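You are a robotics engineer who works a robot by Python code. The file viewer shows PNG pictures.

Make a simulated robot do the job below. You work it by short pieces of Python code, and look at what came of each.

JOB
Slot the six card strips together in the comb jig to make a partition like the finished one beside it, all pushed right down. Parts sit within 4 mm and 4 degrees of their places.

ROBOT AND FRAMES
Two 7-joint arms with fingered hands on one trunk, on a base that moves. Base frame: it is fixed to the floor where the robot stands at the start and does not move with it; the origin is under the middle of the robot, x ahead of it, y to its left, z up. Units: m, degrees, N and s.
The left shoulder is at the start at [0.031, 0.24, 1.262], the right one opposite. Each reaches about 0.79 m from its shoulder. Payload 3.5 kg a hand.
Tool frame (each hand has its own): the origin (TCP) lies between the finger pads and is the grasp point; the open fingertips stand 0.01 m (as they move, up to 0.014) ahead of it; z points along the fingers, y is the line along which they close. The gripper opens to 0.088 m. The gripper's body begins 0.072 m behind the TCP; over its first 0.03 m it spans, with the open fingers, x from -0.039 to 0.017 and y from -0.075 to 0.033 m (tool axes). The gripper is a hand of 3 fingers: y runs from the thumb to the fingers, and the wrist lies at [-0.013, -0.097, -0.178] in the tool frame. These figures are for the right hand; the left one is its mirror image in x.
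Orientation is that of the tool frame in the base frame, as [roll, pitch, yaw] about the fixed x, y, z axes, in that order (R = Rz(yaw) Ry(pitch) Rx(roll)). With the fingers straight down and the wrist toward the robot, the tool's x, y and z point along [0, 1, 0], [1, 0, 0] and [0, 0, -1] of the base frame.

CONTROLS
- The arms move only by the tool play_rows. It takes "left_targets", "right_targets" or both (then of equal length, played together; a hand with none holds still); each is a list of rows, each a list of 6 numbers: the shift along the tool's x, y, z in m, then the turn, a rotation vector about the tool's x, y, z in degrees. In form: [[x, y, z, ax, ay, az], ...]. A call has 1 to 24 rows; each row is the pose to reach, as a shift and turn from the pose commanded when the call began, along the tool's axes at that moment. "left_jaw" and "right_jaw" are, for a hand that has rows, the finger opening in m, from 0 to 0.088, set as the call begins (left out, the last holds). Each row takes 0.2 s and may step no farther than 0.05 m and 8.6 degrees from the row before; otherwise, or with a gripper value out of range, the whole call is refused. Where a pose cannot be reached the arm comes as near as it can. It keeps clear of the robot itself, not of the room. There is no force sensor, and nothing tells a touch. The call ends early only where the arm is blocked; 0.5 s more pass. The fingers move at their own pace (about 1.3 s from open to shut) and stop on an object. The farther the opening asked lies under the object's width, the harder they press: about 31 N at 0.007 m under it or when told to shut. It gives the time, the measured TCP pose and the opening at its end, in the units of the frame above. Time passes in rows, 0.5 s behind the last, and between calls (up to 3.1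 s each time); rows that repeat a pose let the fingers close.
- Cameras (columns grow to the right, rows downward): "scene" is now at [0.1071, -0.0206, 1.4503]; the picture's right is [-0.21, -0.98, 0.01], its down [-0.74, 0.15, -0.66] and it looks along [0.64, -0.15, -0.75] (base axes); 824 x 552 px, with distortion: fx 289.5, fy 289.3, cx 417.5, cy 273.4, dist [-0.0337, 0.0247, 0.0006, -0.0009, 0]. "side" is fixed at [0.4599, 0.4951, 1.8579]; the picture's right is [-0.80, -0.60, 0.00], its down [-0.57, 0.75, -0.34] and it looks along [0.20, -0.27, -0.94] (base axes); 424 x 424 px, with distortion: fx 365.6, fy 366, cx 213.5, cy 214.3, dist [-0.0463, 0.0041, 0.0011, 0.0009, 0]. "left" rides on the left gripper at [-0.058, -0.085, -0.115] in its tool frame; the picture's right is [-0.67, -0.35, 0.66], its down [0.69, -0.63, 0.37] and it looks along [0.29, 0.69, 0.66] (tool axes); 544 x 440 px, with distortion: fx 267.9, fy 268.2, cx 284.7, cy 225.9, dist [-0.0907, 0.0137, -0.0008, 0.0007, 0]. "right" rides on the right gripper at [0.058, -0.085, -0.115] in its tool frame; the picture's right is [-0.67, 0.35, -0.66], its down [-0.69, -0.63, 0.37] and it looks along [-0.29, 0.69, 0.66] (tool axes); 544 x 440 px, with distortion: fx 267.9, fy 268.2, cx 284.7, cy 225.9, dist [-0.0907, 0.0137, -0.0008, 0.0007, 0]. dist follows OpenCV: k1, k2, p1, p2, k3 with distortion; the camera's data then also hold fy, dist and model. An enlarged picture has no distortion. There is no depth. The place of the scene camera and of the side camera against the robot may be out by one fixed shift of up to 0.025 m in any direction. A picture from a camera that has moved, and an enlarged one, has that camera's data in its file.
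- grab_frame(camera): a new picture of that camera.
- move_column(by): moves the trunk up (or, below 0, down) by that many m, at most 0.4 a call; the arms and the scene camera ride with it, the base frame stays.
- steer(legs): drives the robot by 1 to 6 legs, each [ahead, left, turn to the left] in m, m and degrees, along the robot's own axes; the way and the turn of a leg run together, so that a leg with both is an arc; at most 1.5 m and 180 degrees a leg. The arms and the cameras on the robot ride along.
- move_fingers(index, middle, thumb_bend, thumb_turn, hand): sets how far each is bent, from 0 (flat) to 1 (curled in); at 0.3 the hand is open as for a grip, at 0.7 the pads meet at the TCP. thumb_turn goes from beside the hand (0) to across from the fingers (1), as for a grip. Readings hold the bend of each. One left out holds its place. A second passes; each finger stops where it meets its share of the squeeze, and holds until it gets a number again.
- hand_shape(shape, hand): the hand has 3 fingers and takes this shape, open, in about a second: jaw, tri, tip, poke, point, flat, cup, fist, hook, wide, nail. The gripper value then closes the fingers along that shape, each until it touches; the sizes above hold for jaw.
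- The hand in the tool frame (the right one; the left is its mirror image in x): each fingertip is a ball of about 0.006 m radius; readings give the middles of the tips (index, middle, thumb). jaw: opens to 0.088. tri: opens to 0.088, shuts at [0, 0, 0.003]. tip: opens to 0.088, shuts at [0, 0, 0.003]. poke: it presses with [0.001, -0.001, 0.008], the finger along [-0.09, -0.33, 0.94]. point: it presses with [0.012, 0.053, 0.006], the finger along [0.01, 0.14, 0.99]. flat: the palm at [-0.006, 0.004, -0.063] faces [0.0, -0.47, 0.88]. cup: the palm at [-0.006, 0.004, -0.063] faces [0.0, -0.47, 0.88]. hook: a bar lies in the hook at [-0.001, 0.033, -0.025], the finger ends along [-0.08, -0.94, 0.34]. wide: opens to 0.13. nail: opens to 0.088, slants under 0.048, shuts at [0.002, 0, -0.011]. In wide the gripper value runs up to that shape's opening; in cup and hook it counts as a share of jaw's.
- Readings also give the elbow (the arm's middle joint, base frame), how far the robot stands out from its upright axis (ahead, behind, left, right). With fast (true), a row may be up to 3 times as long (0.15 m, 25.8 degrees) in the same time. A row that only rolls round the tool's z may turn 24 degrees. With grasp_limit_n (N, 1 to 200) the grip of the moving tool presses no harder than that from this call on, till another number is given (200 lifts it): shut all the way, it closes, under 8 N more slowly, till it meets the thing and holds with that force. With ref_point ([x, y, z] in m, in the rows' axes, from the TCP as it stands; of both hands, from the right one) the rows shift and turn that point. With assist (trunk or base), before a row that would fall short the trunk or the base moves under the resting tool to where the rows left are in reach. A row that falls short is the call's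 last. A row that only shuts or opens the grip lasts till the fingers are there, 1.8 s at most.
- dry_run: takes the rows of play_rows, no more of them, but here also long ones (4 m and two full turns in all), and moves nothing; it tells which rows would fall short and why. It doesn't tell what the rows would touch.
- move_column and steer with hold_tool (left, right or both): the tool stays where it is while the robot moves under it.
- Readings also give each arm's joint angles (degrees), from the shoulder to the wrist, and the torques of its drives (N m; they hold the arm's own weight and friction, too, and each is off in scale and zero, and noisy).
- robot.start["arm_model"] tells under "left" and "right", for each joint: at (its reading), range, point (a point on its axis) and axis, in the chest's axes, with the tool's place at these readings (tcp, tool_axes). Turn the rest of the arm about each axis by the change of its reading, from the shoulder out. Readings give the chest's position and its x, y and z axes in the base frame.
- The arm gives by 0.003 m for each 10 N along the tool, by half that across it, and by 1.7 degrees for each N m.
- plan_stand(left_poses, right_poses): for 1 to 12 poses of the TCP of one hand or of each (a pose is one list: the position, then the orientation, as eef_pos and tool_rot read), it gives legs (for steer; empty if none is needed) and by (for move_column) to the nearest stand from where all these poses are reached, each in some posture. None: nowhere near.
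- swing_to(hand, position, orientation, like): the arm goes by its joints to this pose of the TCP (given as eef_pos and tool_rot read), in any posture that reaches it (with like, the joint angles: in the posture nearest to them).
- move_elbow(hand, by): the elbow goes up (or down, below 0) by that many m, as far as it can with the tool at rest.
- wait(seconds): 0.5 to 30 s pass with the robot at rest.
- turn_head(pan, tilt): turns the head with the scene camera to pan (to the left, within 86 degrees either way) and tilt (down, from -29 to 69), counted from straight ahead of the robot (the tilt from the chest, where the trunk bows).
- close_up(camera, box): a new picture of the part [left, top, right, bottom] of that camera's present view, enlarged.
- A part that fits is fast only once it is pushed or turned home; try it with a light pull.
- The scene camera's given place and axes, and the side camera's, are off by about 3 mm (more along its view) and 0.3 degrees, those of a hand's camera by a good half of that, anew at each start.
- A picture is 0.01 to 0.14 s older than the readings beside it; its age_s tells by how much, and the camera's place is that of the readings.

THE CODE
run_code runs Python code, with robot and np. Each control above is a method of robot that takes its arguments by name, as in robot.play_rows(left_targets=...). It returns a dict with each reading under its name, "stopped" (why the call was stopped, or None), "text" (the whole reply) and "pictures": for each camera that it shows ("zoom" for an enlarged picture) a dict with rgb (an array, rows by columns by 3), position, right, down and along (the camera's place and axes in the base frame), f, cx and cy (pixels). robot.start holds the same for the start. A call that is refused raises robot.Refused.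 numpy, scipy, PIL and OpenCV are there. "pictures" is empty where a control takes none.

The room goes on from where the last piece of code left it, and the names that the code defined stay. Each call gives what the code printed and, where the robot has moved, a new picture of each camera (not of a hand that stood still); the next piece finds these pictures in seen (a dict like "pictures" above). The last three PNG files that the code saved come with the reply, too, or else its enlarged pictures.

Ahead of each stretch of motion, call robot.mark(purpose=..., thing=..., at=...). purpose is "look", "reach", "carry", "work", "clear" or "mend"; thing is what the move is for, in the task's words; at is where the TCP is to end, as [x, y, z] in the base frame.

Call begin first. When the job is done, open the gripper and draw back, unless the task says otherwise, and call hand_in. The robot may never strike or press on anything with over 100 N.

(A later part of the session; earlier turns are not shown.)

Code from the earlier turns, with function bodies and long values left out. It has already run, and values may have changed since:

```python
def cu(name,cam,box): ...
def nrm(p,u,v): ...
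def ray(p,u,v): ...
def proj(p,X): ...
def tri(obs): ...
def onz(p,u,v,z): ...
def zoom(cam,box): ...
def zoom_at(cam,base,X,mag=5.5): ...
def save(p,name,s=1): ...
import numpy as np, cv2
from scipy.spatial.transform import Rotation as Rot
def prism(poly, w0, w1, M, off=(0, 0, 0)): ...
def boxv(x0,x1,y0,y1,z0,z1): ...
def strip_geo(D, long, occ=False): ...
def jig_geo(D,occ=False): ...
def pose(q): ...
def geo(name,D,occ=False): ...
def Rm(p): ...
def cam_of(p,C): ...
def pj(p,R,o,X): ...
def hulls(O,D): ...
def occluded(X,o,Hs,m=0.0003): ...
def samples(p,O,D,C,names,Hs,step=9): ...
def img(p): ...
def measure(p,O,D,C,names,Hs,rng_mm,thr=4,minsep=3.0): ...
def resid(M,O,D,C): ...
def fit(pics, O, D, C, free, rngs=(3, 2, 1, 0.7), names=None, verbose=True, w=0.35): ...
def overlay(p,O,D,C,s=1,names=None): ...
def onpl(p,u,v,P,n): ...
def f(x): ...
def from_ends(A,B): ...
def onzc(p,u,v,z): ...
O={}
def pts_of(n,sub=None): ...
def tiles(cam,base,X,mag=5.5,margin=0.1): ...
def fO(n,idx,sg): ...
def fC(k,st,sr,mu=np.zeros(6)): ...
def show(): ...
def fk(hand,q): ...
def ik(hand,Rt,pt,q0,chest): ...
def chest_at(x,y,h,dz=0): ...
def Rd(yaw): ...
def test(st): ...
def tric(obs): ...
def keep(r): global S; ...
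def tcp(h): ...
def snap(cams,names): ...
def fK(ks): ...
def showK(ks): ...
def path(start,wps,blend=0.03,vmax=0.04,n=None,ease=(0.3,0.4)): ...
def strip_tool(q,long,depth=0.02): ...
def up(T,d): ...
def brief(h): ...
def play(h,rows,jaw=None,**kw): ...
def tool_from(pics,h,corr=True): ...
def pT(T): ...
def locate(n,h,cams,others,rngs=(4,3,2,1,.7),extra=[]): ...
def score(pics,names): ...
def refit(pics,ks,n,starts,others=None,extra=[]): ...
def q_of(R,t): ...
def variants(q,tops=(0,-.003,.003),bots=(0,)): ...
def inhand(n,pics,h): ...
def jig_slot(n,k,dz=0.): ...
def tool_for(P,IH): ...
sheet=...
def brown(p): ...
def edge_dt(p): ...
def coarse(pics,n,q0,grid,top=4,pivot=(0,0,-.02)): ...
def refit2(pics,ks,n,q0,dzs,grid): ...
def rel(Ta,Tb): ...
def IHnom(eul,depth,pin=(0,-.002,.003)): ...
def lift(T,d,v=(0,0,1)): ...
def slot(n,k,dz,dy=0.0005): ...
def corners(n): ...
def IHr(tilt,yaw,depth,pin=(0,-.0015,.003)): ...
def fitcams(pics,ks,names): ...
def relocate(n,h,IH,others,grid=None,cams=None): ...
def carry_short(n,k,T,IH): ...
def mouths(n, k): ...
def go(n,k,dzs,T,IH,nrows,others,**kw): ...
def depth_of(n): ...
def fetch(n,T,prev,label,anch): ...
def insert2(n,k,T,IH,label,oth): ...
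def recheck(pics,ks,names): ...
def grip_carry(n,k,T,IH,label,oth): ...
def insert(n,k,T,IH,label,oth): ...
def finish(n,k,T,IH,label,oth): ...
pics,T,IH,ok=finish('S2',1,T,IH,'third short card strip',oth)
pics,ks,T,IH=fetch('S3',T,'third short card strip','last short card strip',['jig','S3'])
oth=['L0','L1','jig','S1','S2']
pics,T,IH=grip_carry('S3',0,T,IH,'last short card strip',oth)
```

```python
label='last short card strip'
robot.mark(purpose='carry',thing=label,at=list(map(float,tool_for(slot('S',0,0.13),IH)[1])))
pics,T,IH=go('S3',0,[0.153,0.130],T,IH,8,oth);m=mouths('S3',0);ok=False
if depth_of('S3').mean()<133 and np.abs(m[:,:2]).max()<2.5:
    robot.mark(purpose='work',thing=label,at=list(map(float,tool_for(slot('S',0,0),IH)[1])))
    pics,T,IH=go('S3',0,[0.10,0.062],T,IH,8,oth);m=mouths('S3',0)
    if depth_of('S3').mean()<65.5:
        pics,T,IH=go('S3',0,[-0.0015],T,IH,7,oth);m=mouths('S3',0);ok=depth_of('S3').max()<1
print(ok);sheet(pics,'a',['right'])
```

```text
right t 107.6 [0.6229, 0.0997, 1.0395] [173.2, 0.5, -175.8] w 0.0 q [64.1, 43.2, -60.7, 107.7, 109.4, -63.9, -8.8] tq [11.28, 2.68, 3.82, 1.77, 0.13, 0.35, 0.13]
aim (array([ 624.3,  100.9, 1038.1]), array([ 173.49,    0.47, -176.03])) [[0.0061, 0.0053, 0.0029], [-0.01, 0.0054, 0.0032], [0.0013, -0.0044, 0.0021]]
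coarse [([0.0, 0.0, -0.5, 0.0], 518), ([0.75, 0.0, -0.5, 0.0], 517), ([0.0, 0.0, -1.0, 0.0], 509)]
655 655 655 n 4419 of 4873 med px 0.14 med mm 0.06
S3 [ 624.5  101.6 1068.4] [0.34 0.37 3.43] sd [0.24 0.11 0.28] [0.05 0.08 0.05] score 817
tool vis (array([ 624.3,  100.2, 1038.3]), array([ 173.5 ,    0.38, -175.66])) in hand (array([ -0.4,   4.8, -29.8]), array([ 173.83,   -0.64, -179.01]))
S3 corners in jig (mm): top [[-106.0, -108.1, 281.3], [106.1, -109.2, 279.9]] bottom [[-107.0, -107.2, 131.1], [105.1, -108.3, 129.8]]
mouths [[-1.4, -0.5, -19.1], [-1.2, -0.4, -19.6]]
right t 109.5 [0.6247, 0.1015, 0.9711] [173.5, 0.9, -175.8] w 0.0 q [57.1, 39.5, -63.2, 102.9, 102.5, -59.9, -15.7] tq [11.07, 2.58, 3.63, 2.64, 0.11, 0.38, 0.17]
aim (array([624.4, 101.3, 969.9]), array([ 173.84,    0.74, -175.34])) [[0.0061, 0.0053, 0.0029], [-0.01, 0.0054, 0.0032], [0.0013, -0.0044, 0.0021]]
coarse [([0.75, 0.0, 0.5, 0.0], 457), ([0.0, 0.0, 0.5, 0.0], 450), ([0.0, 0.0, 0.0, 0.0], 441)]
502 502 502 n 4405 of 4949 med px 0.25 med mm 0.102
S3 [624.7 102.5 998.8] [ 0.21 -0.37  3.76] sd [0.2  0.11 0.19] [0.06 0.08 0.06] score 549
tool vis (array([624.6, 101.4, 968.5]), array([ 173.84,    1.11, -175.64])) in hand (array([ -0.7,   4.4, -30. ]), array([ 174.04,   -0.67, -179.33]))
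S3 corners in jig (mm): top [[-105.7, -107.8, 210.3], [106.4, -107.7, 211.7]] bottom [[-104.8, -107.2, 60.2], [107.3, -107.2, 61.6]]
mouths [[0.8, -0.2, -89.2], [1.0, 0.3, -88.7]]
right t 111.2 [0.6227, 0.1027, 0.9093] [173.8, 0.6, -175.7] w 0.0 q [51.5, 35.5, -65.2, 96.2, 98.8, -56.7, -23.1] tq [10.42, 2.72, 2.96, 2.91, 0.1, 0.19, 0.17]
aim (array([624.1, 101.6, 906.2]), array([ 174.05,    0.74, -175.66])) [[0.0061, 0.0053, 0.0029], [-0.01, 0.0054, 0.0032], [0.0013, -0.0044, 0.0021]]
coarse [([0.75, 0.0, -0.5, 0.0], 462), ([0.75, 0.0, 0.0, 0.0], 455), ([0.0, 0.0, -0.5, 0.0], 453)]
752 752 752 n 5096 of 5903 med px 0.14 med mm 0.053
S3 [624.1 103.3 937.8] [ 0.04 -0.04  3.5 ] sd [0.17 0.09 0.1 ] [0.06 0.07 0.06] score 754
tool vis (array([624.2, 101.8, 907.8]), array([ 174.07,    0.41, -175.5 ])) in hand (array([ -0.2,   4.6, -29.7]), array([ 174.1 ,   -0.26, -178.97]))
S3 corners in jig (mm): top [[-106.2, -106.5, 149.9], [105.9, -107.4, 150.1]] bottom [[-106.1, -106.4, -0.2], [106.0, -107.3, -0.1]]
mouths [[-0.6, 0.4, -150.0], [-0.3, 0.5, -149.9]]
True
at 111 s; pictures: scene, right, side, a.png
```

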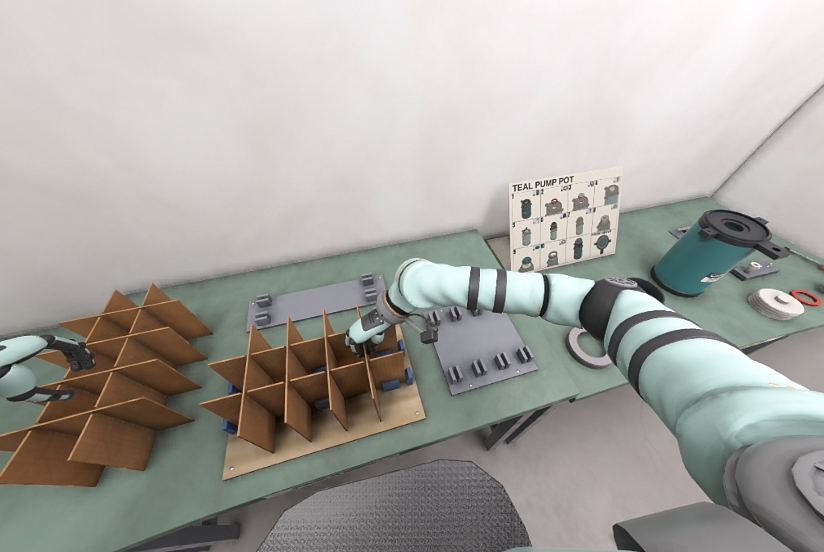

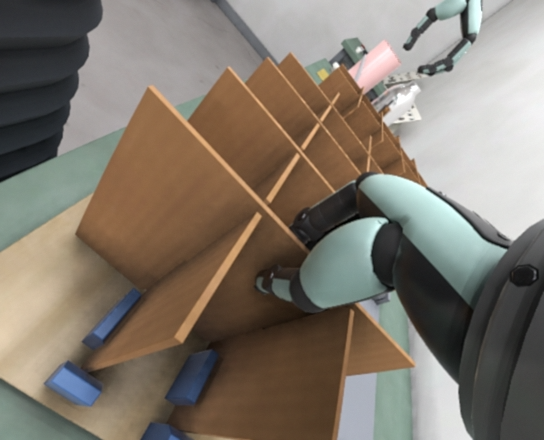

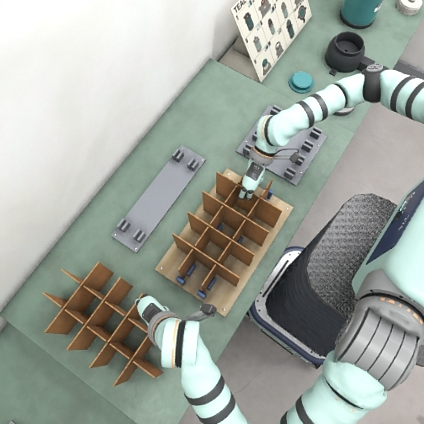

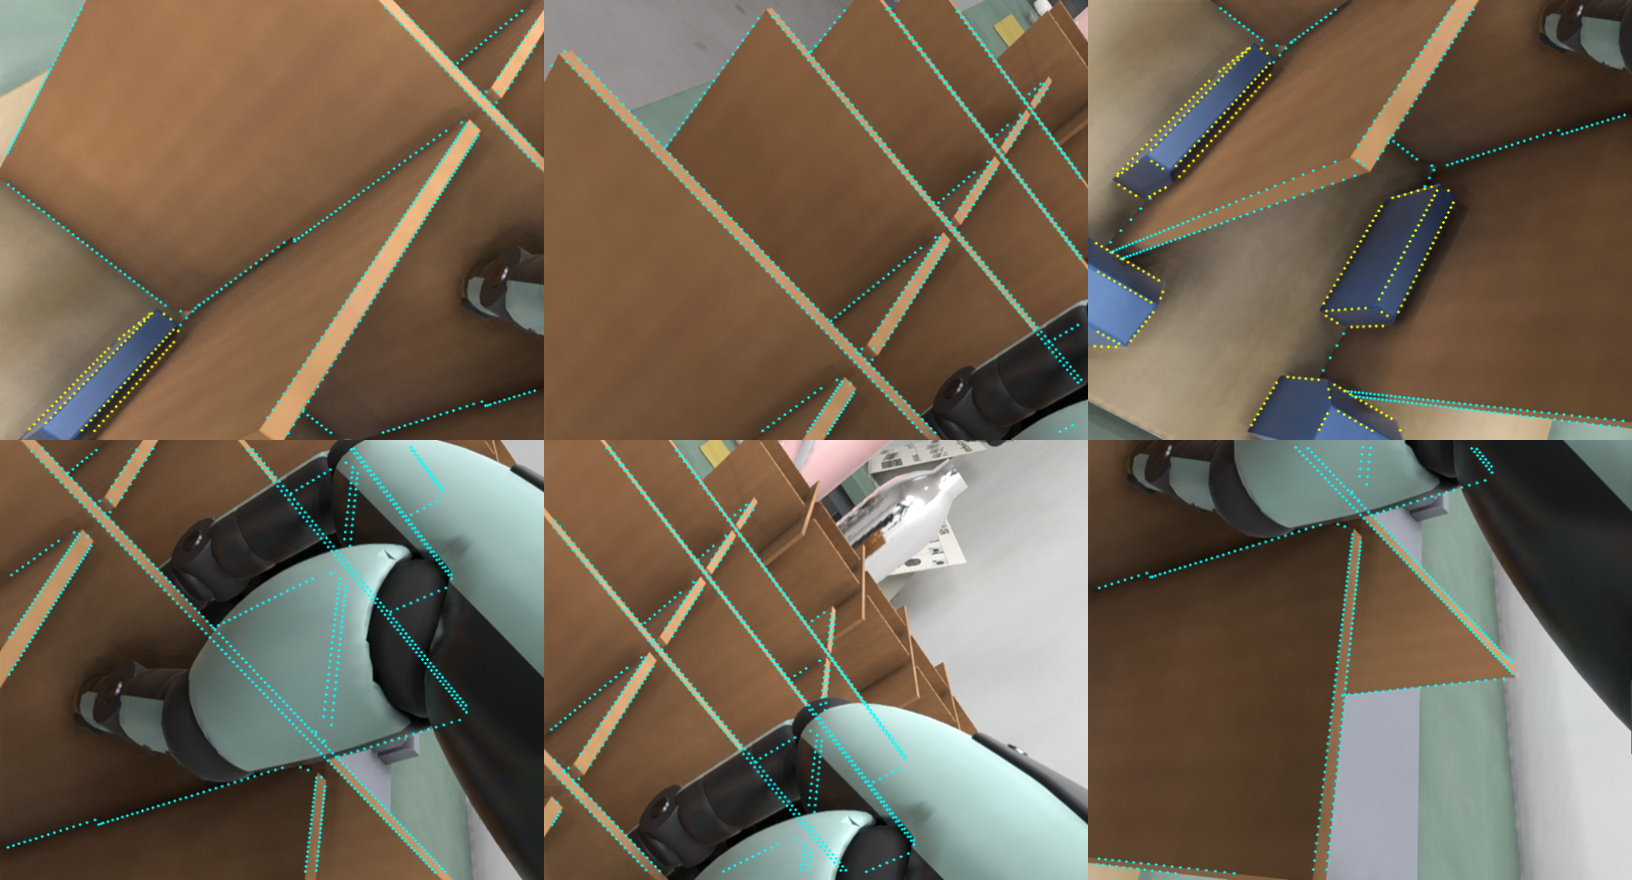

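```python
end=(T[0],np.array([0.60,-0.08,1.04]))
rows=path(T,[lift(T,0.11),end],blend=0.05,vmax=0.04)
d=robot.dry_run(right_targets=rows)['text'];print(d);assert d.startswith('every row')
robot.mark(purpose='clear',thing='last short card strip',at=list(map(float,end[1])))
play('right',[[0]*6],0.028);play('right',rows)
pics,ks=snap(['scene','side'],list(O));fitcams(pics,ks,['jig'])
recheck(pics,ks,['L0','L1','S0','S1','S2','S3'])
for n,k in[('L0',0),('L1',1),('S0',3),('S1',2),('S2',1),('S3',0)]:
    R,t=pose(O[n]);R0,t0=jig_slot(n,k);c=t-R[:,2]*.075-(t0-R0[:,2]*.075)
    print(n,'centre off mm',(c*1000).round(1),'angle',np.degrees(Rot.from_matrix(R0.T@R).magnitude()).round(2))
save(zoom('scene',[185,290,440,490]),'a',1.5);save(zoom('side',[30,150,310,400]),'b',2)
```

```text
every row is in reach
right fingertips at the last pose, as now bent (base frame): [[0.592, -0.075, 1.038], [0.607, -0.073, 1.038], [0.597, -0.084, 1.038]]
right t 112.7 [0.6227, 0.1026, 0.9092] [173.8, 0.7, -175.7] w 0.0266 q [51.5, 35.5, -65.2, 96.3, 98.7, -56.7, -23.1] tq [10.74, 2.34, 3.38, 2.83, 0.18, 0.31, 0.13]
right t 115.7 [0.5982, -0.0798, 1.0408] [173.8, 0.7, -175.6] w 0.0271 q [47.2, 72.9, -49.1, 117.9, 130.4, -67.2, -33.4] tq [9.05, 5.24, 3.47, 1.23, 0.2, 0.3, 0.17]
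coarse [([0.0, 0.0, -0.5, 1.0], 276)]
coarse [([-0.5, 0.0, -0.5, 0.0], 390)]
coarse [([0.0, 0.0, 0.0, 1.0], 491)]
coarse [([0.5, 0.0, 0.0, 2.0], 356)]
n 3887 of 4000 med px 0.07 med mm 0.032
L0 corners in jig (mm): top [[-35.9, -177.1, 149.5], [-36.1, 179.2, 149.4]] bottom [[-35.5, -177.1, -0.6], [-35.7, 179.1, -0.8]]
L1 corners in jig (mm): top [[36.1, -177.4, 149.6], [36.3, 178.9, 149.4]] bottom [[36.3, -177.5, -0.5], [36.5, 178.8, -0.7]]
S0 corners in jig (mm): top [[-106.0, 110.3, 149.8], [106.1, 107.9, 150.0]] bottom [[-105.9, 109.2, -0.3], [106.2, 106.8, -0.1]]
S1 corners in jig (mm): top [[-106.0, 38.2, 149.9], [106.1, 36.1, 150.1]] bottom [[-105.9, 36.8, -0.2], [106.2, 34.8, -0.1]]
S2 corners in jig (mm): top [[-105.7, -35.0, 149.9], [106.4, -36.2, 150.1]] bottom [[-105.6, -35.3, -0.2], [106.5, -36.5, -0.1]]
S3 corners in jig (mm): top [[-106.4, -106.5, 150.1], [105.7, -107.4, 149.9]] bottom [[-106.5, -106.5, -0.1], [105.6, -107.4, -0.2]]
L0 centre off mm [ 0.1  1.  -0.7] angle 0.14
L1 centre off mm [ 0.3  0.7 -0.6] angle 0.08
S0 centre off mm [ 0.   0.6 -0.2] angle 0.77
S1 centre off mm [ 0.   0.5 -0.2] angle 0.75
S2 centre off mm [ 0.4  0.3 -0.1] angle 0.36
S3 centre off mm [-0.5  1.  -0.1] angle 0.23
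at 116 s; pictures: scene, right, side, a.png, b.png
```

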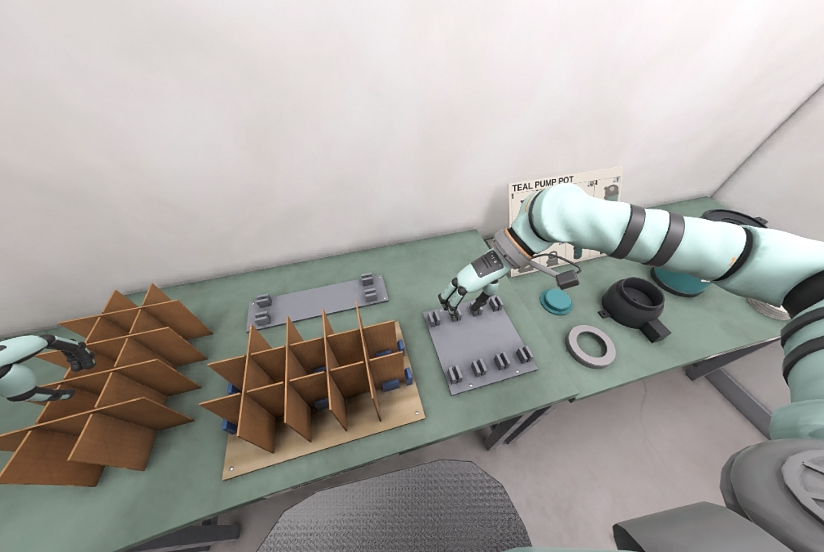

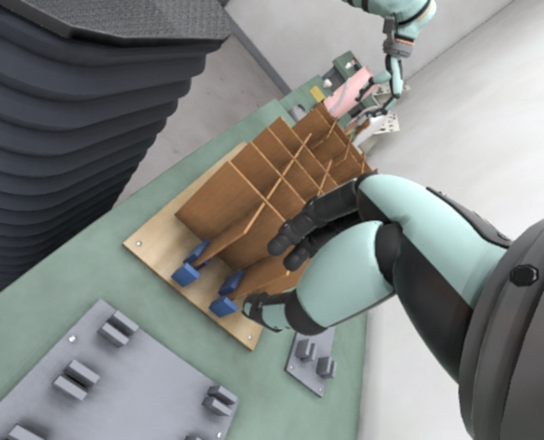

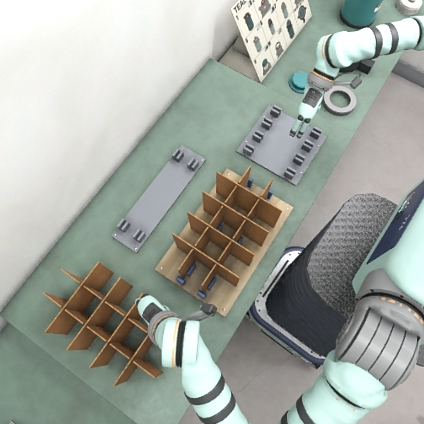

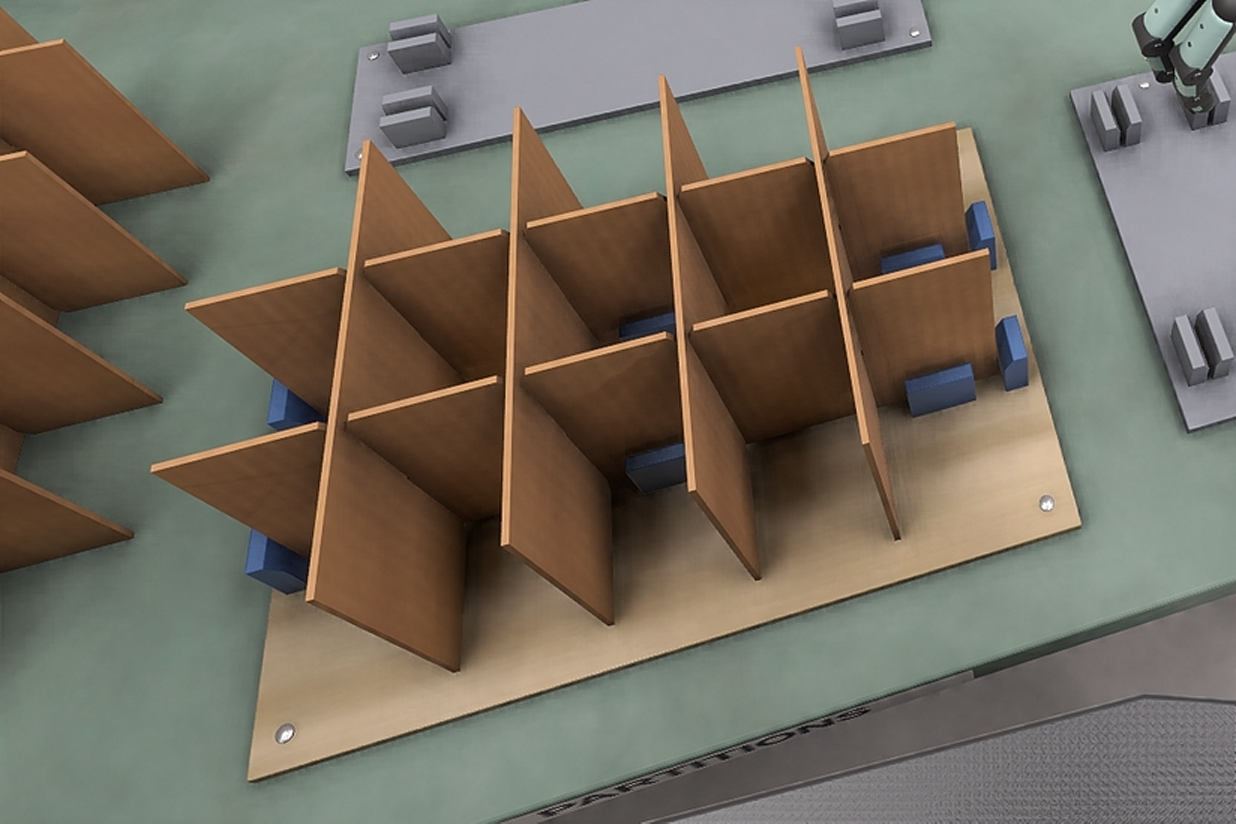

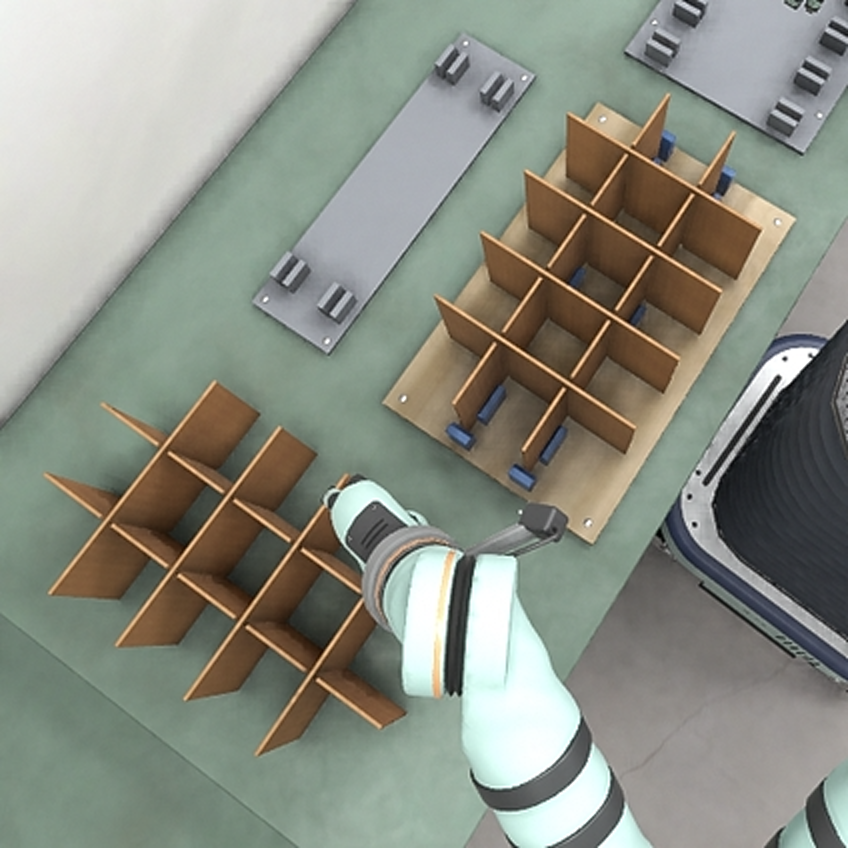

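Request:
hand_in()

```text
Handed in.
```

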